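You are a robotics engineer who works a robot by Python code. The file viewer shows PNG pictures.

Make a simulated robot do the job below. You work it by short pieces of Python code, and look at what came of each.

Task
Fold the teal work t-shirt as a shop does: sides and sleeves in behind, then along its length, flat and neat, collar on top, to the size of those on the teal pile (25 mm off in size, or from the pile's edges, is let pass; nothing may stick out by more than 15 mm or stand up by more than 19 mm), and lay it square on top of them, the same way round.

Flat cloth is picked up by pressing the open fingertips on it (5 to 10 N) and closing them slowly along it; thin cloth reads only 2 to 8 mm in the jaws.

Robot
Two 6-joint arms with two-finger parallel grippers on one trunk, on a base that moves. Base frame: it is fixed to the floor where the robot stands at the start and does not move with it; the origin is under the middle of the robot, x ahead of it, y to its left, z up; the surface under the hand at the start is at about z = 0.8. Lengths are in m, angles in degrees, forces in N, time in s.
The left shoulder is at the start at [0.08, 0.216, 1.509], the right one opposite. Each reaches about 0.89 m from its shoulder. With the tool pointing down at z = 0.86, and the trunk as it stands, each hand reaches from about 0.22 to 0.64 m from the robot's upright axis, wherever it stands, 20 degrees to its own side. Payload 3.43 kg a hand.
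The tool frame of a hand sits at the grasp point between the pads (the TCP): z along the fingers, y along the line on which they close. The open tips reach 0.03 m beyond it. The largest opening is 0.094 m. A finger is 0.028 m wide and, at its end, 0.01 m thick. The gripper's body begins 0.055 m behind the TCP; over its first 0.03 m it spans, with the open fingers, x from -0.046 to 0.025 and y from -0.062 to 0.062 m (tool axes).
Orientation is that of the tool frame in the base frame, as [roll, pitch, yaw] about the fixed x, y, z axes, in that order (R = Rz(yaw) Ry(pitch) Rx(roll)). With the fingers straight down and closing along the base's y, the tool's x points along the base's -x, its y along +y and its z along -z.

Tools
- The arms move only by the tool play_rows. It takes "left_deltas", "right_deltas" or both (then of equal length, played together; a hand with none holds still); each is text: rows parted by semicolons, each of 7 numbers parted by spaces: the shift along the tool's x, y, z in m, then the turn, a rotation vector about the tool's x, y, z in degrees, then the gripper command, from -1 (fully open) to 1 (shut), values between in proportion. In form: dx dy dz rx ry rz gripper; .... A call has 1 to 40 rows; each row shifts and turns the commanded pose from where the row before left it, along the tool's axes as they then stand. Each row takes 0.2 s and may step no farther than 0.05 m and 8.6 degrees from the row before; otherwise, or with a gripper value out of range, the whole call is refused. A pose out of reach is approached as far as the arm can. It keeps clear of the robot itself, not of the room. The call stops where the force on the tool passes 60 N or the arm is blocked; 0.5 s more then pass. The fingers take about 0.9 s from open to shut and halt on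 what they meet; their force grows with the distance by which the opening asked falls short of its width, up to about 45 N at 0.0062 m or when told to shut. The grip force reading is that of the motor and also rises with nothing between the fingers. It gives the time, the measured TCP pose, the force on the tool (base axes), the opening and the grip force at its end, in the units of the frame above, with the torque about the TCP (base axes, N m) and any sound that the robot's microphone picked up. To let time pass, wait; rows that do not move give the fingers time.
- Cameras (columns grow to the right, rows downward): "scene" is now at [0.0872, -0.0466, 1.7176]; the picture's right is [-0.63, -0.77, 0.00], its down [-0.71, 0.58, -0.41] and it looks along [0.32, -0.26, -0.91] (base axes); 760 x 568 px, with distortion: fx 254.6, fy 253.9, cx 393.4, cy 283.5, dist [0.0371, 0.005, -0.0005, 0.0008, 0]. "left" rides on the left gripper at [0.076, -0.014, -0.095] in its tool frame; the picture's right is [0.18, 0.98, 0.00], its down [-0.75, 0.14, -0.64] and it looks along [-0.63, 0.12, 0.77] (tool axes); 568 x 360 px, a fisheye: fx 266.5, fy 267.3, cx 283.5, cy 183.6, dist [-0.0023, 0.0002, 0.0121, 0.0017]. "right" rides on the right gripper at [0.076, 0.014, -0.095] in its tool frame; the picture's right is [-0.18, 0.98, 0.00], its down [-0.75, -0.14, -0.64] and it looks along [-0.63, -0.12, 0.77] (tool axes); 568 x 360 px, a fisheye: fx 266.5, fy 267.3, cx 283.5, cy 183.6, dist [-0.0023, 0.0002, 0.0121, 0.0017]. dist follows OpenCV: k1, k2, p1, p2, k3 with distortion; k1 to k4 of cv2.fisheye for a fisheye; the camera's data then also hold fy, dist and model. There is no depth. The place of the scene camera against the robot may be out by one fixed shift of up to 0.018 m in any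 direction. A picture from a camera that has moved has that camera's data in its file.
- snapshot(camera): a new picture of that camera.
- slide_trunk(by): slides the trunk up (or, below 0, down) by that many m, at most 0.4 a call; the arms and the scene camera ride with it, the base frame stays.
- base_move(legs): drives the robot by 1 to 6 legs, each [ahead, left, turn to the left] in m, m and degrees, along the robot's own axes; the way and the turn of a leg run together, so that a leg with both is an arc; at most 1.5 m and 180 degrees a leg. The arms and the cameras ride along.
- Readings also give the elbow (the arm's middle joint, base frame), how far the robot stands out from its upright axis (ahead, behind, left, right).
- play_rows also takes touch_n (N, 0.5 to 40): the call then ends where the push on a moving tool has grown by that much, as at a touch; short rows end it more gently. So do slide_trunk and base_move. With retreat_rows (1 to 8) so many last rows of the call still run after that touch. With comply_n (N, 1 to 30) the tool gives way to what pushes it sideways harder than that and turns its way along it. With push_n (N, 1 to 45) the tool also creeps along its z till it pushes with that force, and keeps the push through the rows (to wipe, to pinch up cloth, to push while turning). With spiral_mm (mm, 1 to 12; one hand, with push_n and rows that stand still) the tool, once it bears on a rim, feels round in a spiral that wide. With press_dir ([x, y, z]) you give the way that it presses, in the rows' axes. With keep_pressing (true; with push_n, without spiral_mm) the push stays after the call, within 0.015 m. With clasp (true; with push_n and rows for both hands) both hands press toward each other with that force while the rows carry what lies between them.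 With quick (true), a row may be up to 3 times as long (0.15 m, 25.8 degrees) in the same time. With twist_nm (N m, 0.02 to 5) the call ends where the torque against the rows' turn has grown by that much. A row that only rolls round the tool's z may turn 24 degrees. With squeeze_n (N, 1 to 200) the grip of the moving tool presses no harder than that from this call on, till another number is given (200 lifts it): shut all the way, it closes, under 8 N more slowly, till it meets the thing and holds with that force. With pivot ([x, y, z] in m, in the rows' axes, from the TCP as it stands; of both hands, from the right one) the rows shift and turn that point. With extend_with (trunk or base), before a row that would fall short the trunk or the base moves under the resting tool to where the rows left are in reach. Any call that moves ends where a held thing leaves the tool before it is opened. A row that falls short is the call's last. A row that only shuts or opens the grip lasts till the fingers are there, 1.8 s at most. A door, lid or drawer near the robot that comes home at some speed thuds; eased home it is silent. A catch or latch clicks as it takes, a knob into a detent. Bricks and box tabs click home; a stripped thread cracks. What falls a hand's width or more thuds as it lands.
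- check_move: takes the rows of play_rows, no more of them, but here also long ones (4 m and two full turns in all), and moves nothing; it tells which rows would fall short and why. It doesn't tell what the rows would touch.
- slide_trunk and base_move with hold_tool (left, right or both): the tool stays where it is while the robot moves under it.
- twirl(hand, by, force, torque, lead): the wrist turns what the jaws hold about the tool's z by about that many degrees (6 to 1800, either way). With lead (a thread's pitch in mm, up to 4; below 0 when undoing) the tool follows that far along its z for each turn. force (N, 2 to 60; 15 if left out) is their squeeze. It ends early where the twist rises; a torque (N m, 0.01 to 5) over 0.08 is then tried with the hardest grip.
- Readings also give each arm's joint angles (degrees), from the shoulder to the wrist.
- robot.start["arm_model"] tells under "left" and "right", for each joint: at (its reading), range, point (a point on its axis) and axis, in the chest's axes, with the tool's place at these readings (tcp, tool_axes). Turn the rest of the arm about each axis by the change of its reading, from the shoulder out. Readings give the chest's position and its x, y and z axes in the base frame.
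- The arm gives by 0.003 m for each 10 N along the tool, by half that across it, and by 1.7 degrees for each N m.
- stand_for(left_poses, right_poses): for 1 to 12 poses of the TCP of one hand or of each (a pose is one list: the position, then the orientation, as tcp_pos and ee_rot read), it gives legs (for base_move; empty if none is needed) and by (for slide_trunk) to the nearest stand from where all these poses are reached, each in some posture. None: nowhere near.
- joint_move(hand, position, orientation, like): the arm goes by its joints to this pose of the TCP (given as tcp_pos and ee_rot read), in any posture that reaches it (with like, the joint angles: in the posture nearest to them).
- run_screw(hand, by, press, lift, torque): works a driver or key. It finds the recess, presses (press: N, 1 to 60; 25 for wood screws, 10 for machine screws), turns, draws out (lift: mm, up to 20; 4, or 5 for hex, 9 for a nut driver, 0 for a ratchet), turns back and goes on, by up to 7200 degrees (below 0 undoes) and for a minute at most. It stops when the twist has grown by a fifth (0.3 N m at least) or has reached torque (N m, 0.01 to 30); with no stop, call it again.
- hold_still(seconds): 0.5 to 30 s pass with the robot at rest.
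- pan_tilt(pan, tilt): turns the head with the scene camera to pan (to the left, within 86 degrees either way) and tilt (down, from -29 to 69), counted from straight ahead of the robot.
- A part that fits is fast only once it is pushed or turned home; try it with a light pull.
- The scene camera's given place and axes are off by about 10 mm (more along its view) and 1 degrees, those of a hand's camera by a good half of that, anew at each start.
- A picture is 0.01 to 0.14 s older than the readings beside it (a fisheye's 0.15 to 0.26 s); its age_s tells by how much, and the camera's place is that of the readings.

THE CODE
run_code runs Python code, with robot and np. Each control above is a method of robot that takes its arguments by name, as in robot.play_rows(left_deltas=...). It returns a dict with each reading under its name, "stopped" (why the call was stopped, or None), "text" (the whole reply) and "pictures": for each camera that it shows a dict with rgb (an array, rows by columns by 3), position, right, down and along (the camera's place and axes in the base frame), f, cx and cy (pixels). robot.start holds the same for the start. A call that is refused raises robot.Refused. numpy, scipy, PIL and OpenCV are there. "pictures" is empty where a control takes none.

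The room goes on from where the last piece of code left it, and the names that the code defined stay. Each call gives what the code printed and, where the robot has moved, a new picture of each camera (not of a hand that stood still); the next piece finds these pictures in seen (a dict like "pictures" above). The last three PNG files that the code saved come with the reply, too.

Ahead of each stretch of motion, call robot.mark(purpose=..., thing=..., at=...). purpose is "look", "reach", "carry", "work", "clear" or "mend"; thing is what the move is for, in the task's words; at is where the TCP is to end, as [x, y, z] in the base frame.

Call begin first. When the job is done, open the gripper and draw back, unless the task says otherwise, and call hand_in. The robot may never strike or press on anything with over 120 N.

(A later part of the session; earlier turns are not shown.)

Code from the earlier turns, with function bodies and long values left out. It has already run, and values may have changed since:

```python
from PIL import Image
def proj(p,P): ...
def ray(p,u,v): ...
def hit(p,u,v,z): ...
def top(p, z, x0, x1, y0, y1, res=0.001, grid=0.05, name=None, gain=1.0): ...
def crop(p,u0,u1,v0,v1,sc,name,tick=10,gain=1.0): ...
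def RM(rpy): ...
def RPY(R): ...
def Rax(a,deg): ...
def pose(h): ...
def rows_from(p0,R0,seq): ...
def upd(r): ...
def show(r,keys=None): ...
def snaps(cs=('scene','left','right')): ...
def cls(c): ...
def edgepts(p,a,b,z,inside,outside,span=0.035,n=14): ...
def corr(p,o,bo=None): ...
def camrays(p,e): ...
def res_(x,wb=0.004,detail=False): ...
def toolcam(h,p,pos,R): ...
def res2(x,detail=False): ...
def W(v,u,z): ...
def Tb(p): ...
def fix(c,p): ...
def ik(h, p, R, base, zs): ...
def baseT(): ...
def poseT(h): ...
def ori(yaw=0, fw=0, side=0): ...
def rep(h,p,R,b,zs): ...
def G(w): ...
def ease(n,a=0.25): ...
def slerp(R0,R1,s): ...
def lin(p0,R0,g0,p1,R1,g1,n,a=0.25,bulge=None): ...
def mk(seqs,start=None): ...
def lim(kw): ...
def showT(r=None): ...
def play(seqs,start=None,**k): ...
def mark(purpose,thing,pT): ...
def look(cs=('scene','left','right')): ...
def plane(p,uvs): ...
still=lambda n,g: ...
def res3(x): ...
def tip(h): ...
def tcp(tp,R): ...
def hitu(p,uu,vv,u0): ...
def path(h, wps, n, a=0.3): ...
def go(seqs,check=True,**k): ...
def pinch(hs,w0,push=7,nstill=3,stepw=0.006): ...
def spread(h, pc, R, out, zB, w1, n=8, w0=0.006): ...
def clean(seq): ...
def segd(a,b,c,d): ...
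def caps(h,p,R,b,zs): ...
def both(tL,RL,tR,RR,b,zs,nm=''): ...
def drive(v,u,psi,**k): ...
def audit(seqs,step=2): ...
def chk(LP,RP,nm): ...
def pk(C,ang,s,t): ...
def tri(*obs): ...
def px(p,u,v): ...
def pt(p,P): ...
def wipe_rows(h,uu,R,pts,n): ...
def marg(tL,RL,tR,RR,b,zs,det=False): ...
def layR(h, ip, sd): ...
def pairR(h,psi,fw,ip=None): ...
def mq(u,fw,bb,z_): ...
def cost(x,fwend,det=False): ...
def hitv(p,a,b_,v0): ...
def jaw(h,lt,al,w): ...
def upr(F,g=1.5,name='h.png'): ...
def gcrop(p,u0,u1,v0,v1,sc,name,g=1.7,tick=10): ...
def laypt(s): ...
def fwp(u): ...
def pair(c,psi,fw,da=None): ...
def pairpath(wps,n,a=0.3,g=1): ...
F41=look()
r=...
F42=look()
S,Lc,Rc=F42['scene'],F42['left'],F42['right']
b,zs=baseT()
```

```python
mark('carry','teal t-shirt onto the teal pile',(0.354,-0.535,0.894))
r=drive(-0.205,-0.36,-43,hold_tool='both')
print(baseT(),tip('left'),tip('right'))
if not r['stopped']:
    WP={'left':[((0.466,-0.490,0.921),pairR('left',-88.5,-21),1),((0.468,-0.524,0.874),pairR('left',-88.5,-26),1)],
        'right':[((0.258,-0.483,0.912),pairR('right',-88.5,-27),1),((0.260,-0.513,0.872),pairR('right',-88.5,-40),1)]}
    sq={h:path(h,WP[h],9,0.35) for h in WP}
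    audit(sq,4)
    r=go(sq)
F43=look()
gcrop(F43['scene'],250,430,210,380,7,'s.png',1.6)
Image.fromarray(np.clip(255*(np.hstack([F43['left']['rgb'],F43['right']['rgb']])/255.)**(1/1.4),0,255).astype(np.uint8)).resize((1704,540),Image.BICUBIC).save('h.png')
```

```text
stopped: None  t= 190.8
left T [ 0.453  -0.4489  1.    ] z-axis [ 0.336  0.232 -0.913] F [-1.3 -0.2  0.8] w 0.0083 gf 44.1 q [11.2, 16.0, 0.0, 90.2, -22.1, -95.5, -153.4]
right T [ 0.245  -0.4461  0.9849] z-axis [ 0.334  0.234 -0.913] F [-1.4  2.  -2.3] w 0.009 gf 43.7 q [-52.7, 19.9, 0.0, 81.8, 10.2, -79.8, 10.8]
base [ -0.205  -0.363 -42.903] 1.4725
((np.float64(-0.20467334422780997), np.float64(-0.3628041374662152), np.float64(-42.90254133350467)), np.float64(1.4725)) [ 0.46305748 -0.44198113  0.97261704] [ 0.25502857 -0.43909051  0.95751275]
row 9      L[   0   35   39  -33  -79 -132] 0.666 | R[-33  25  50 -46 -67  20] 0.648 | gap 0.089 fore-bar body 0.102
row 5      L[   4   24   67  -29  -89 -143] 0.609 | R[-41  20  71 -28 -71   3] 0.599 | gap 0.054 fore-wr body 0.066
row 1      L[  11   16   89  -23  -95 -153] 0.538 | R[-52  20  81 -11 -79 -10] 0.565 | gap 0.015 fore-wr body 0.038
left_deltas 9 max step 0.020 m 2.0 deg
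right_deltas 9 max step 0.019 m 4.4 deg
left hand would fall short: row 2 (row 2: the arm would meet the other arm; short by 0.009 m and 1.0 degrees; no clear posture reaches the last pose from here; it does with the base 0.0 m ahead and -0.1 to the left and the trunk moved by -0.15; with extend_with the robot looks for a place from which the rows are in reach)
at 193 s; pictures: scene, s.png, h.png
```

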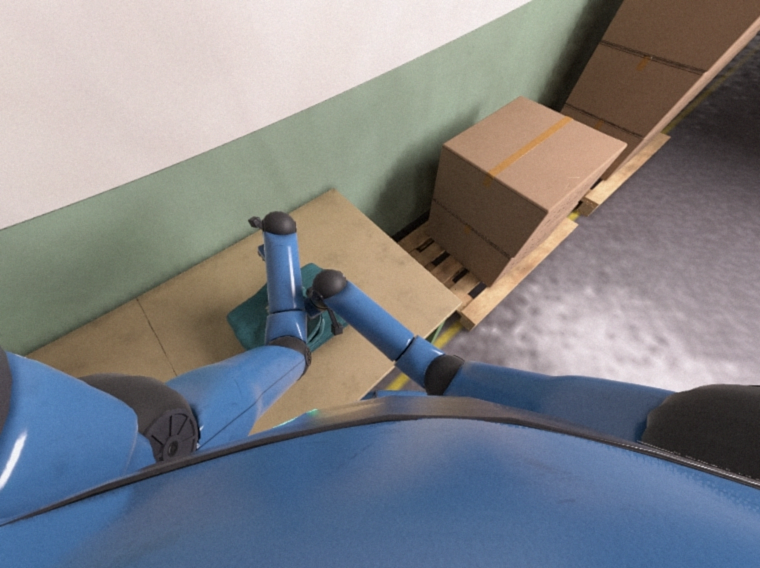

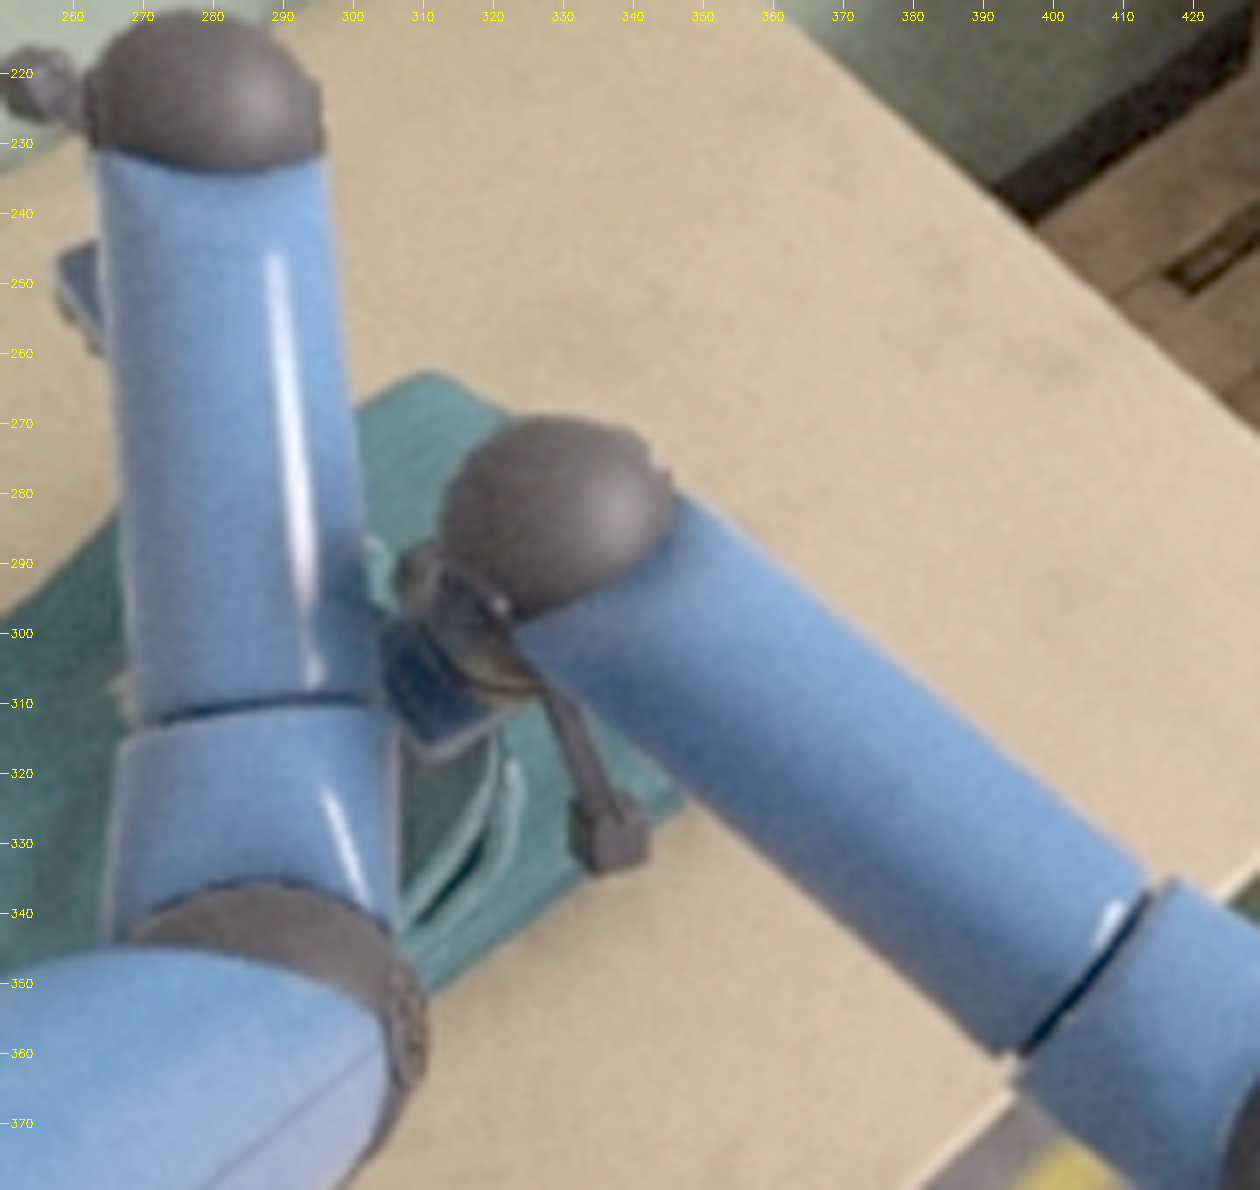

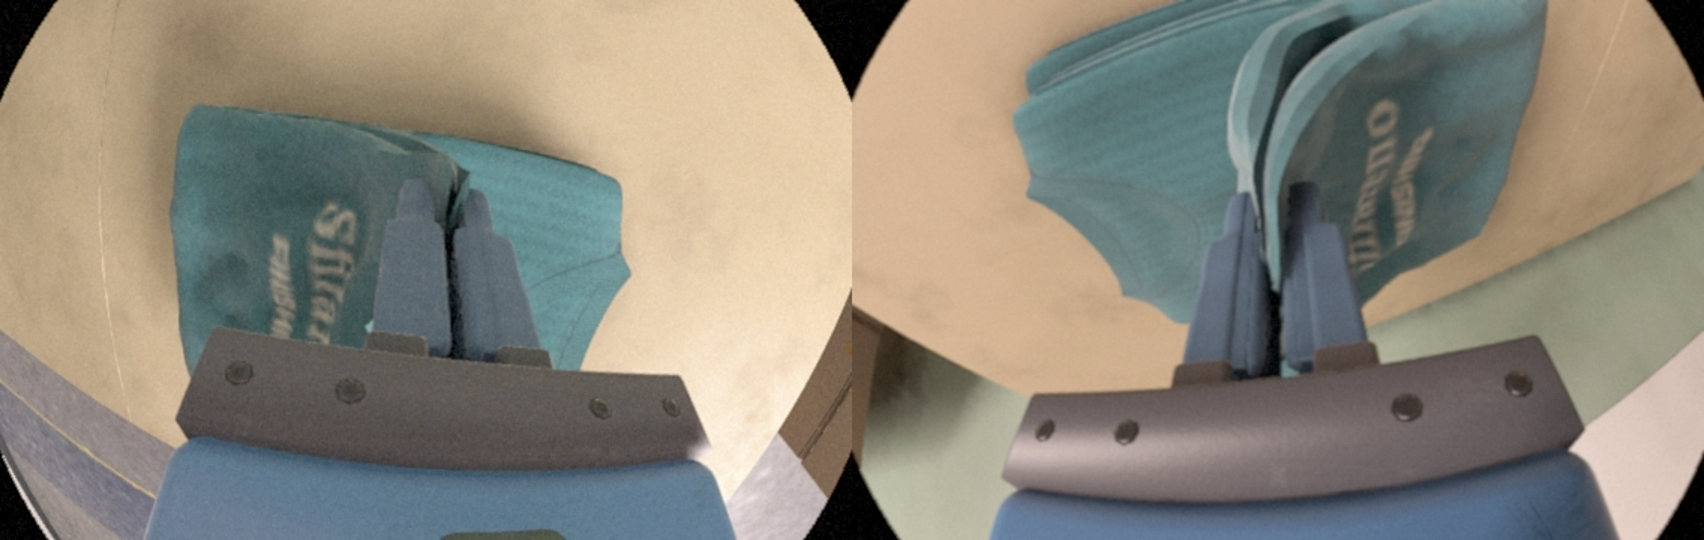

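```python
def variant(lead,tilt,n=9):
    R0=poseT('right')[1];t0_=tip('right')
    WPr=[(t0_+[0,-0.008,-0.008],pairR('right',-88.5,tilt),1),((0.258,-0.483,0.912),pairR('right',-88.5,min(tilt-6,-30)),1),((0.260,-0.513,0.872),pairR('right',-88.5,-40),1)]
    sr=path('right',WPr,n+lead,0.3); sl=path('left',WP['left'],n,0.35)
    p,R=poseT('left'); sl=[(p,R,1)]*lead+sl
    return {'left':sl,'right':sr}
for lead,tilt in((0,-24),(2,-24),(3,-28)):
    sq=variant(lead,tilt)
    print(lead,tilt,robot.check_move(**mk(sq))['text'][:260])
print('right alone',robot.check_move(**mk({'right':sq['right']}))['text'][:260])
```

```text
0 -24 every row is in reach
2 -24 every row is in reach
3 -28 every row is in reach
right alone every row is in reach
at 197 s; pictures: scene
```

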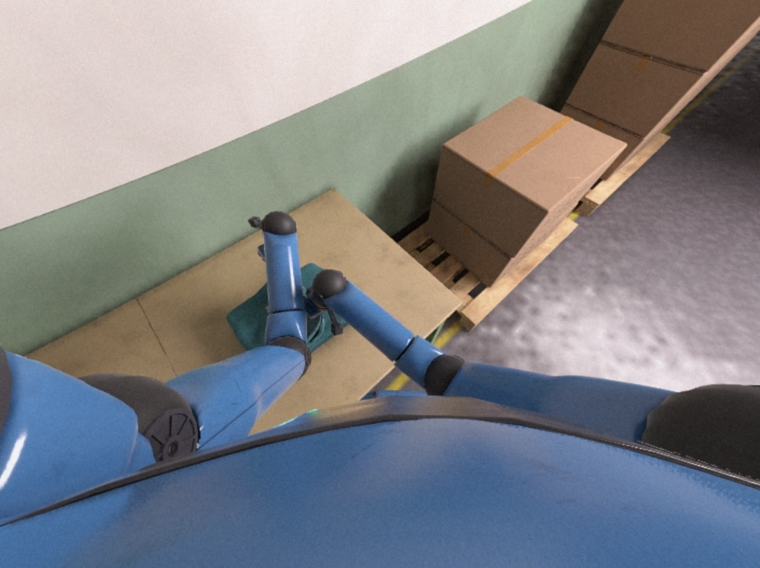

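```python
sq=variant(1,-24,10)
r=go(sq)
F44=look()
print(tip('left'),tip('right'))
gcrop(F44['scene'],200,400,230,390,7,'s.png',1.6)
def hands(F,name='h.png',g=1.4): Image.fromarray(np.clip(255*(np.hstack([F['left']['rgb'],F['right']['rgb']])/255.)**(1/g),0,255).astype(np.uint8)).resize((1704,540),Image.BICUBIC).save(name)
hands(F44)
```

```text
left_deltas 11 max step 0.018 m 1.8 deg
right_deltas 11 max step 0.019 m 4.2 deg
stopped: None  t= 199.7
left T [ 0.4581 -0.5364  0.8999] z-axis [ 0.332  0.419 -0.845] F [-1.1  1.1  0.5] w 0.0083 gf 42.8 q [-0.1, 34.9, 0.0, 39.2, -32.9, -78.9, -132.2]
right T [ 0.2505 -0.5311  0.8944] z-axis [ 0.325  0.61  -0.723] F [-2.6  4.  -0.7] w 0.009 gf 44.0 q [-33.3, 25.0, 0.0, 50.2, 45.6, -66.7, -19.6]
base [ -0.205  -0.363 -42.899] 1.4726
[ 0.46808892 -0.52378809  0.87454624] [ 0.26025669 -0.51278308  0.87271736]
at 201 s; pictures: scene, right, left, s.png, h.png
```

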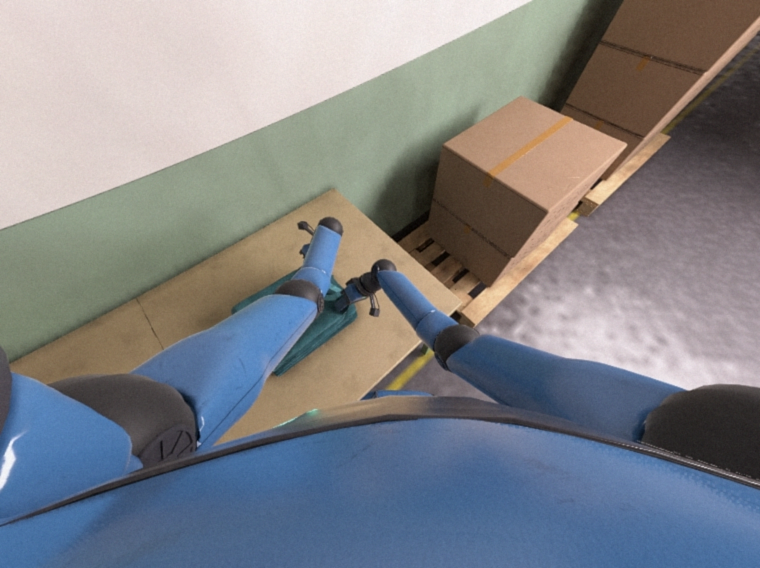

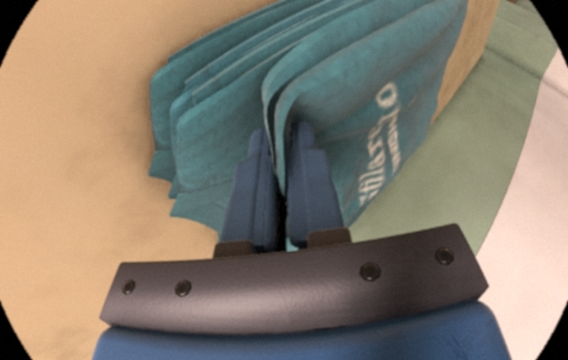

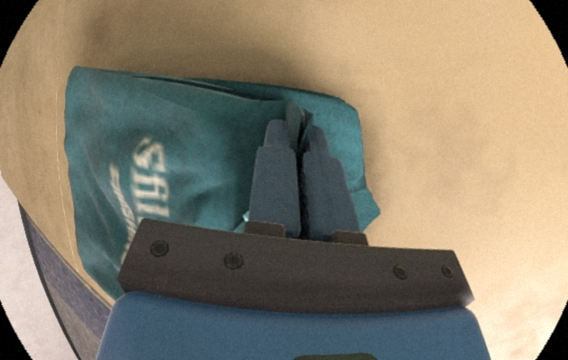

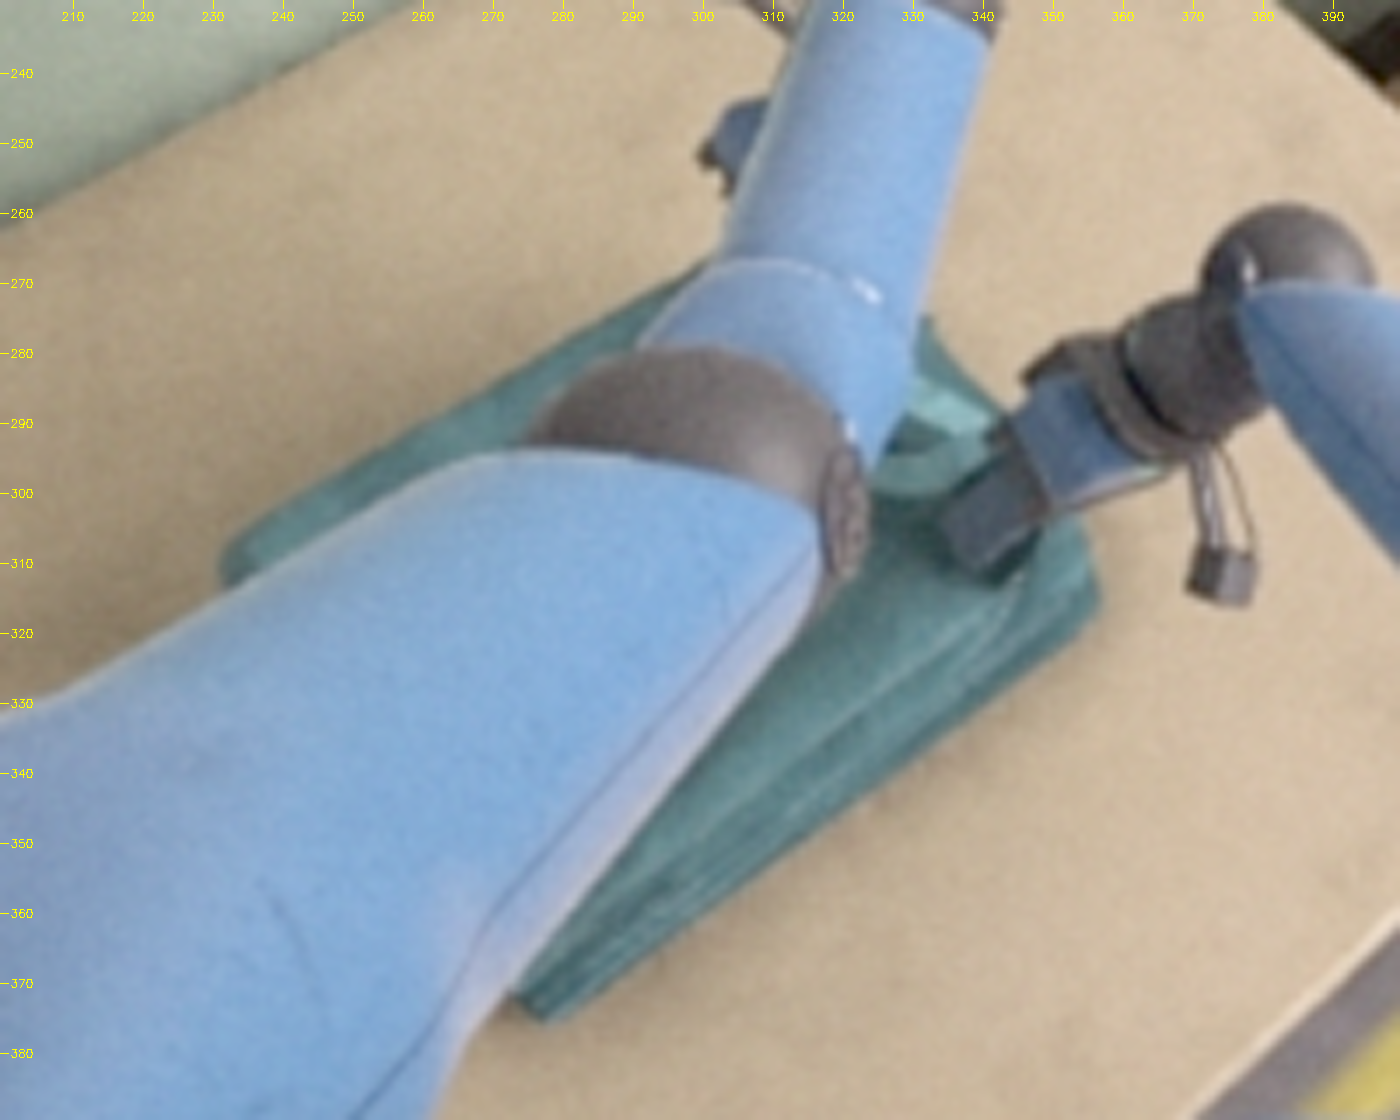

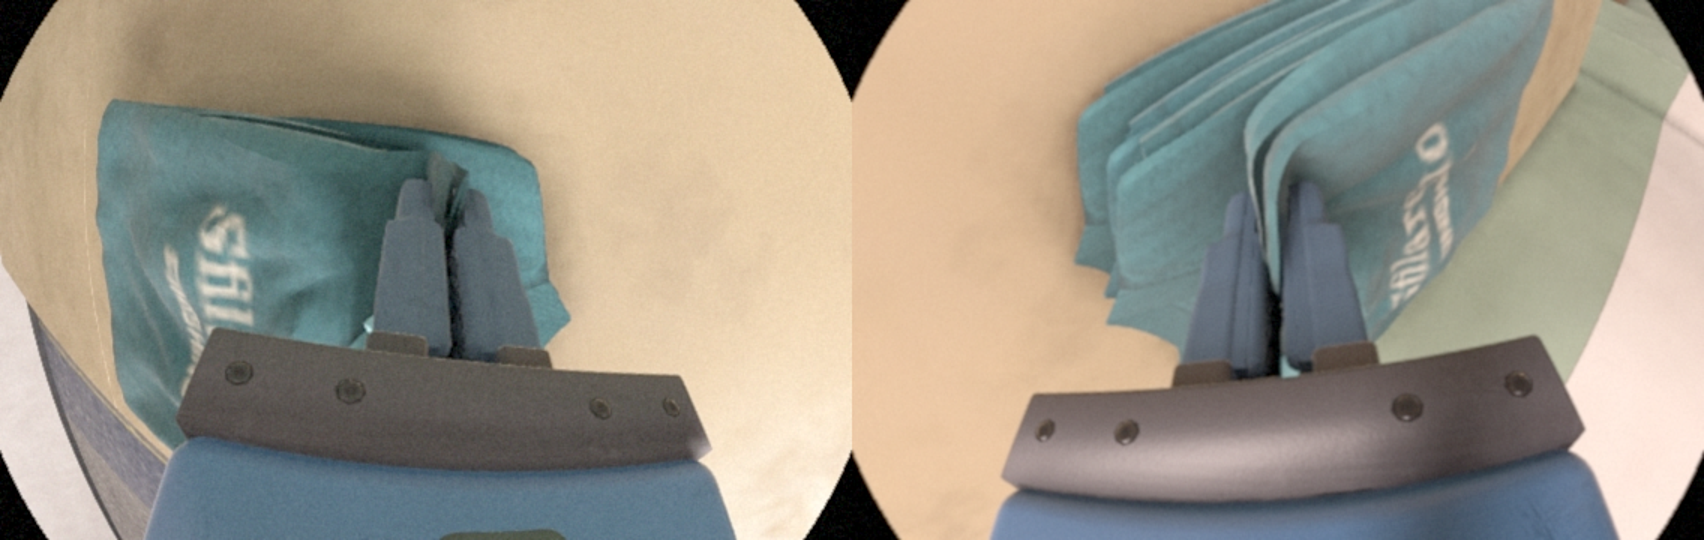

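```python
S,Lc,Rc=F44['scene'],F44['left'],F44['right']
print('far fold corner',tri(px(Lc,72,67),px(S,231,309)))
for z in(0.85,0.86,0.87): print(z,'L',hit(Lc,72,67,z).round(3),hit(Lc,64,143,z).round(3),hit(Lc,78,262,z).round(3),'S',hit(S,231,309,z).round(3),hit(S,273,370,z).round(3),'far side',hit(Lc,140,77,z).round(3),hit(S,262,291,z).round(3))
print('pile near base fold corner',hit(S,277,375.5,0.805).round(3))
R42,L42=F42['right'],F42['left']
print('sh near',tri(px(R42,105,77),px(Rc,171,112)))
print('collar near',tri(px(R42,114.5,131),px(Rc,170,215)))
print('collar far',tri(px(L42,422.5,183),px(Lc,380,213)))
print('sh far',tri(px(L42,415,122),px(Lc,355,107)))
gcrop(Rc,130,480,0,260,4,'r.png',1.4,20)
gcrop(Lc,50,400,50,310,4,'l.png',1.6,20)
```

```text
far fold corner (array([ 0.497 , -0.2458,  0.8727]), [0.0005, 0.0005])
0.85 L [ 0.497 -0.193  0.85 ] [ 0.387 -0.171  0.85 ] [ 0.16  -0.156  0.85 ] S [ 0.514 -0.241  0.85 ] [ 0.236 -0.244  0.85 ] far side [ 0.491 -0.356  0.85 ] [ 0.506 -0.353  0.85 ]
0.86 L [ 0.497 -0.216  0.86 ] [ 0.394 -0.195  0.86 ] [ 0.181 -0.181  0.86 ] S [ 0.506 -0.243  0.86 ] [ 0.232 -0.247  0.86 ] far side [ 0.491 -0.369  0.86 ] [ 0.499 -0.354  0.86 ]
0.87 L [ 0.497 -0.239  0.87 ] [ 0.401 -0.219  0.87 ] [ 0.202 -0.206  0.87 ] S [ 0.498 -0.245  0.87 ] [ 0.228 -0.249  0.87 ] far side [ 0.491 -0.382  0.87 ] [ 0.491 -0.354  0.87 ]
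pile near base fold corner [ 0.231 -0.235  0.805]
sh near (array([ 0.2235, -0.5503,  0.8426]), [0.003, 0.003])
collar near (array([ 0.2904, -0.587 ,  0.8302]), [0.0008, 0.0008])
collar far (array([ 0.4298, -0.5836,  0.8272]), [0.001, 0.001])
sh far (array([ 0.4956, -0.5472,  0.8408]), [0.001, 0.001])
at 201 s; pictures: r.png, l.png
```

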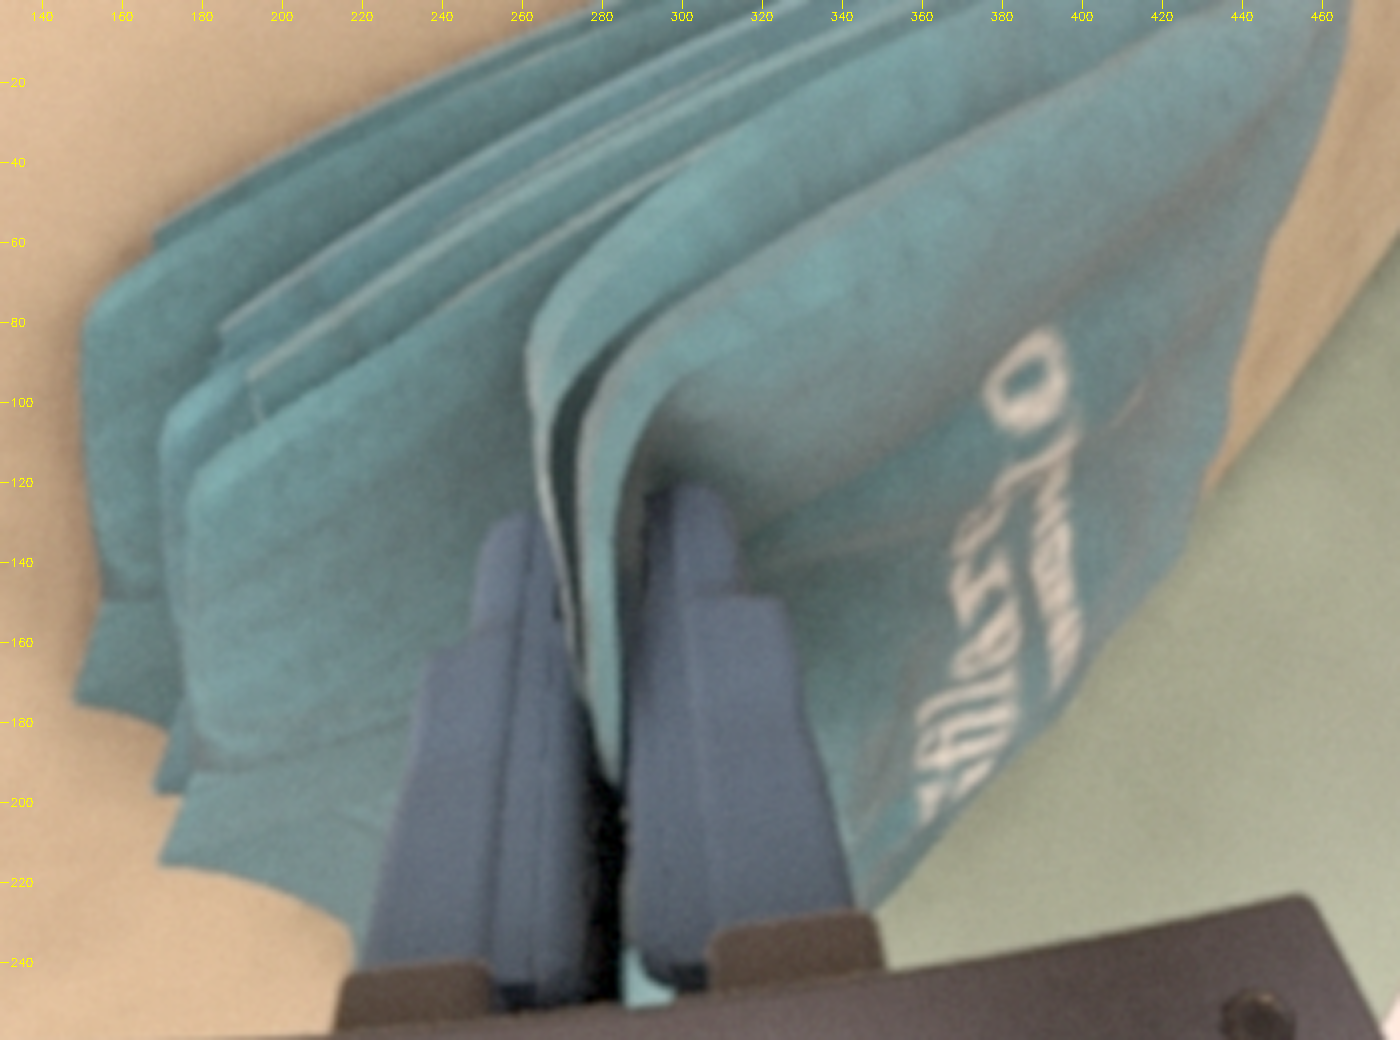

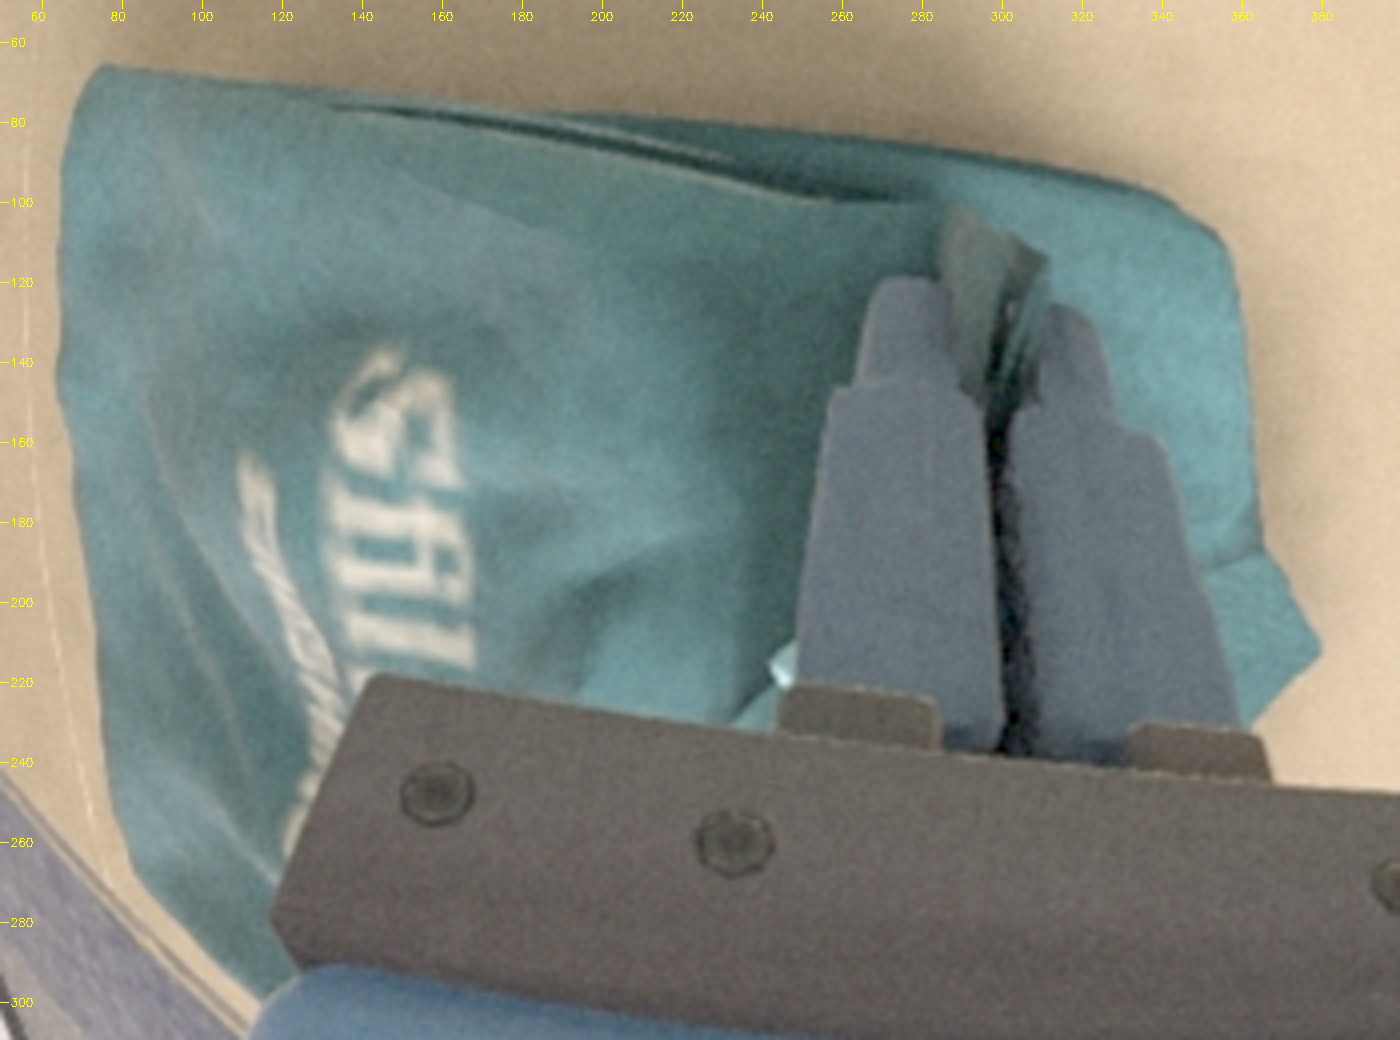

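```python
mark('clear','teal t-shirt',(0.33,-0.60,0.98))
sq={}
for h,mv,up in(('left',np.array([-0.004,-0.036,0.022]),np.array([-0.025,-0.045,0.10])),('right',np.array([-0.015,-0.055,0.016]),np.array([-0.04,-0.08,0.10]))):
    t_=tip(h);R=poseT(h)[1]
    s=[(tcp(t_+[0,0.001,-0.004],R),R,1),(tcp(t_+[0,0.002,-0.008],R),R,G(0.02)),(tcp(t_+[0,0.003,-0.008],R),R,G(0.032)),(tcp(t_+[0,0.003,-0.007],R),R,G(0.04)),(tcp(t_+[0,0.002,-0.006],R),R,G(0.04))]
    from scipy.interpolate import PchipInterpolator
    P=np.array([t_+[0,0.002,-0.006],t_+mv*0.5+[0,0,-0.006],t_+mv,t_+up]);d=np.r_[0,np.cumsum(np.linalg.norm(np.diff(P,axis=0),axis=1))];f=PchipInterpolator(d/d[-1],P)
    s+=[(tcp(f(min(x,1)),R),R,G(0.04)) for x in ease(12,0.4)]
    sq[h]=s
audit(sq,3)
r=go(sq)
F45=look()
gcrop(F45['scene'],200,400,230,390,7,'s.png',1.6)
hands(F45)
```

```text
row 17     L[  -5   33   61  -32  -98 -138] 0.624 | R[-23  18  79 -43 -90  12] 0.571 | gap 0.068 fore-bar body 0.106
row 14     L[  -5   34   54  -32  -94 -136] 0.639 | R[-23  19  72 -43 -85  15] 0.593 | gap 0.081 fore-bar body 0.109
row 11     L[  -3   38   40  -32  -84 -132] 0.664 | R[-26  22  59 -44 -76  21] 0.629 | gap 0.098 fore-bar body 0.114
row 8      L[  -1   38   34  -33  -78 -130] 0.672 | R[-31  25  51 -46 -69  21] 0.646 | gap 0.097 fore-bar body 0.108
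row 5      L[   0   35   37  -33  -77 -131] 0.669 | R[-33  26  48 -46 -65  21] 0.651 | gap 0.091 fore-bar body 0.102
row 2      L[   0   36   36  -33  -77 -131] 0.670 | R[-33  26  47 -46 -65  21] 0.653 | gap 0.092 fore-bar body 0.103
left_deltas 17 max step 0.015 m 0.0 deg
right_deltas 17 max step 0.018 m 0.0 deg
stopped: None  t= 206.4
left T [ 0.4325 -0.5814  0.9997] z-axis [ 0.331  0.418 -0.846] F [0.6 1.1 0.9] w 0.0398 gf 0.0 q [-5.3, 32.8, 0.0, 61.2, -32.1, -98.6, -138.5]
right T [ 0.2093 -0.6121  0.993 ] z-axis [ 0.324  0.615 -0.719] F [-0.2  2.6 -1.8] w 0.0398 gf 0.0 q [-22.4, 17.8, 0.0, 79.2, 43.6, -89.9, -12.0]
base [ -0.205  -0.363 -42.903] 1.4725
at 206 s; pictures: scene, right, left, s.png, h.png
```

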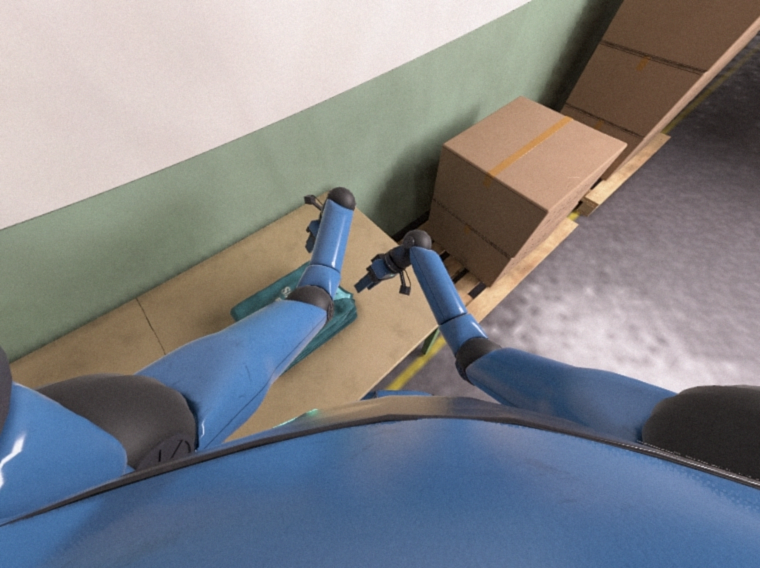

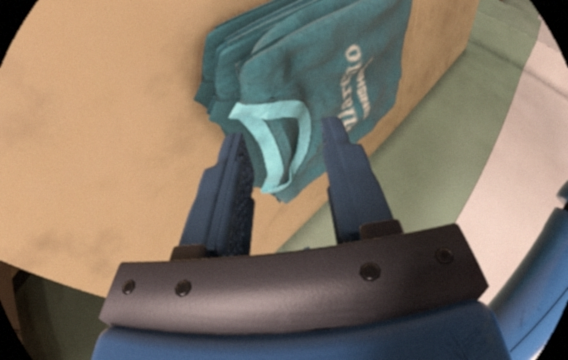

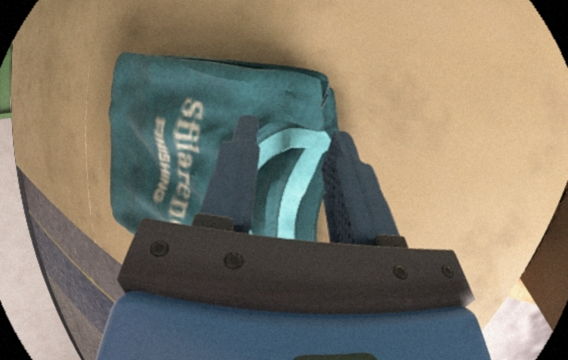

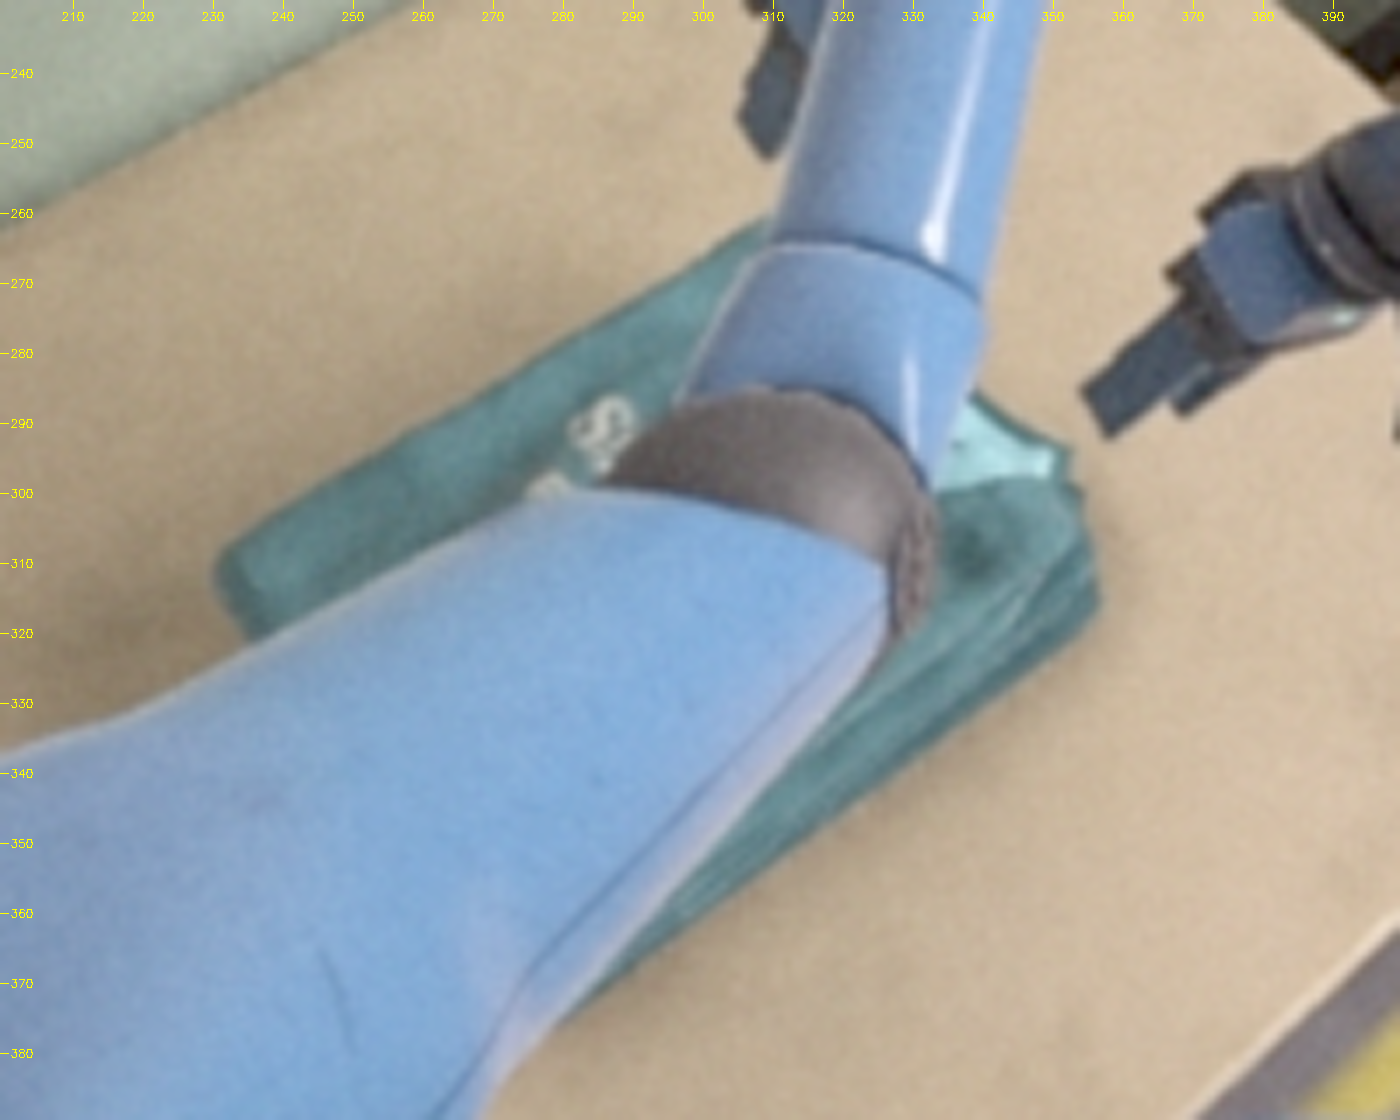

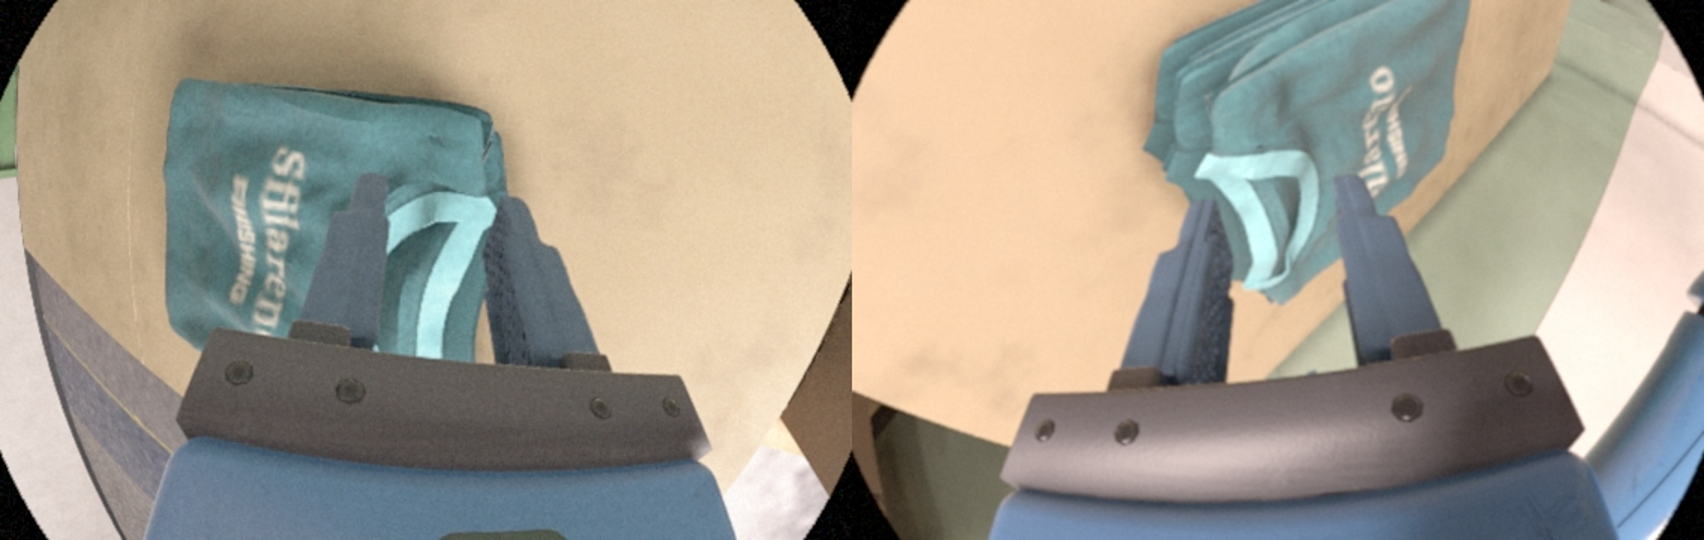

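```python
S,Lc,Rc=F45['scene'],F45['left'],F45['right']
def ccrop(p,u0,u1,v0,v1,sc,name,lo=20,hi=170,tick=20):
    q=dict(p);q['rgb']=np.clip((p['rgb'].astype(float)-lo)/(hi-lo)*255,0,255).astype(np.uint8);return crop(q,u0,u1,v0,v1,sc,name,tick)
ccrop(Lc,95,355,40,255,6,'l.png')
ccrop(Rc,185,425,0,215,6,'r.png')
a=top(Lc,0.866,0.17,0.55,-0.63,-0.18,res=0.0006,gain=1.5);b_=top(Rc,0.866,0.17,0.55,-0.63,-0.18,res=0.0006,gain=1.5)
Image.fromarray(np.hstack([a,b_])).save('t.png')
print(Lc['position'].round(3),Rc['position'].round(3))
```

```text
[ 0.472 -0.612  1.113] [ 0.109 -0.645  1.047]
at 206 s; pictures: l.png, r.png, t.png
```

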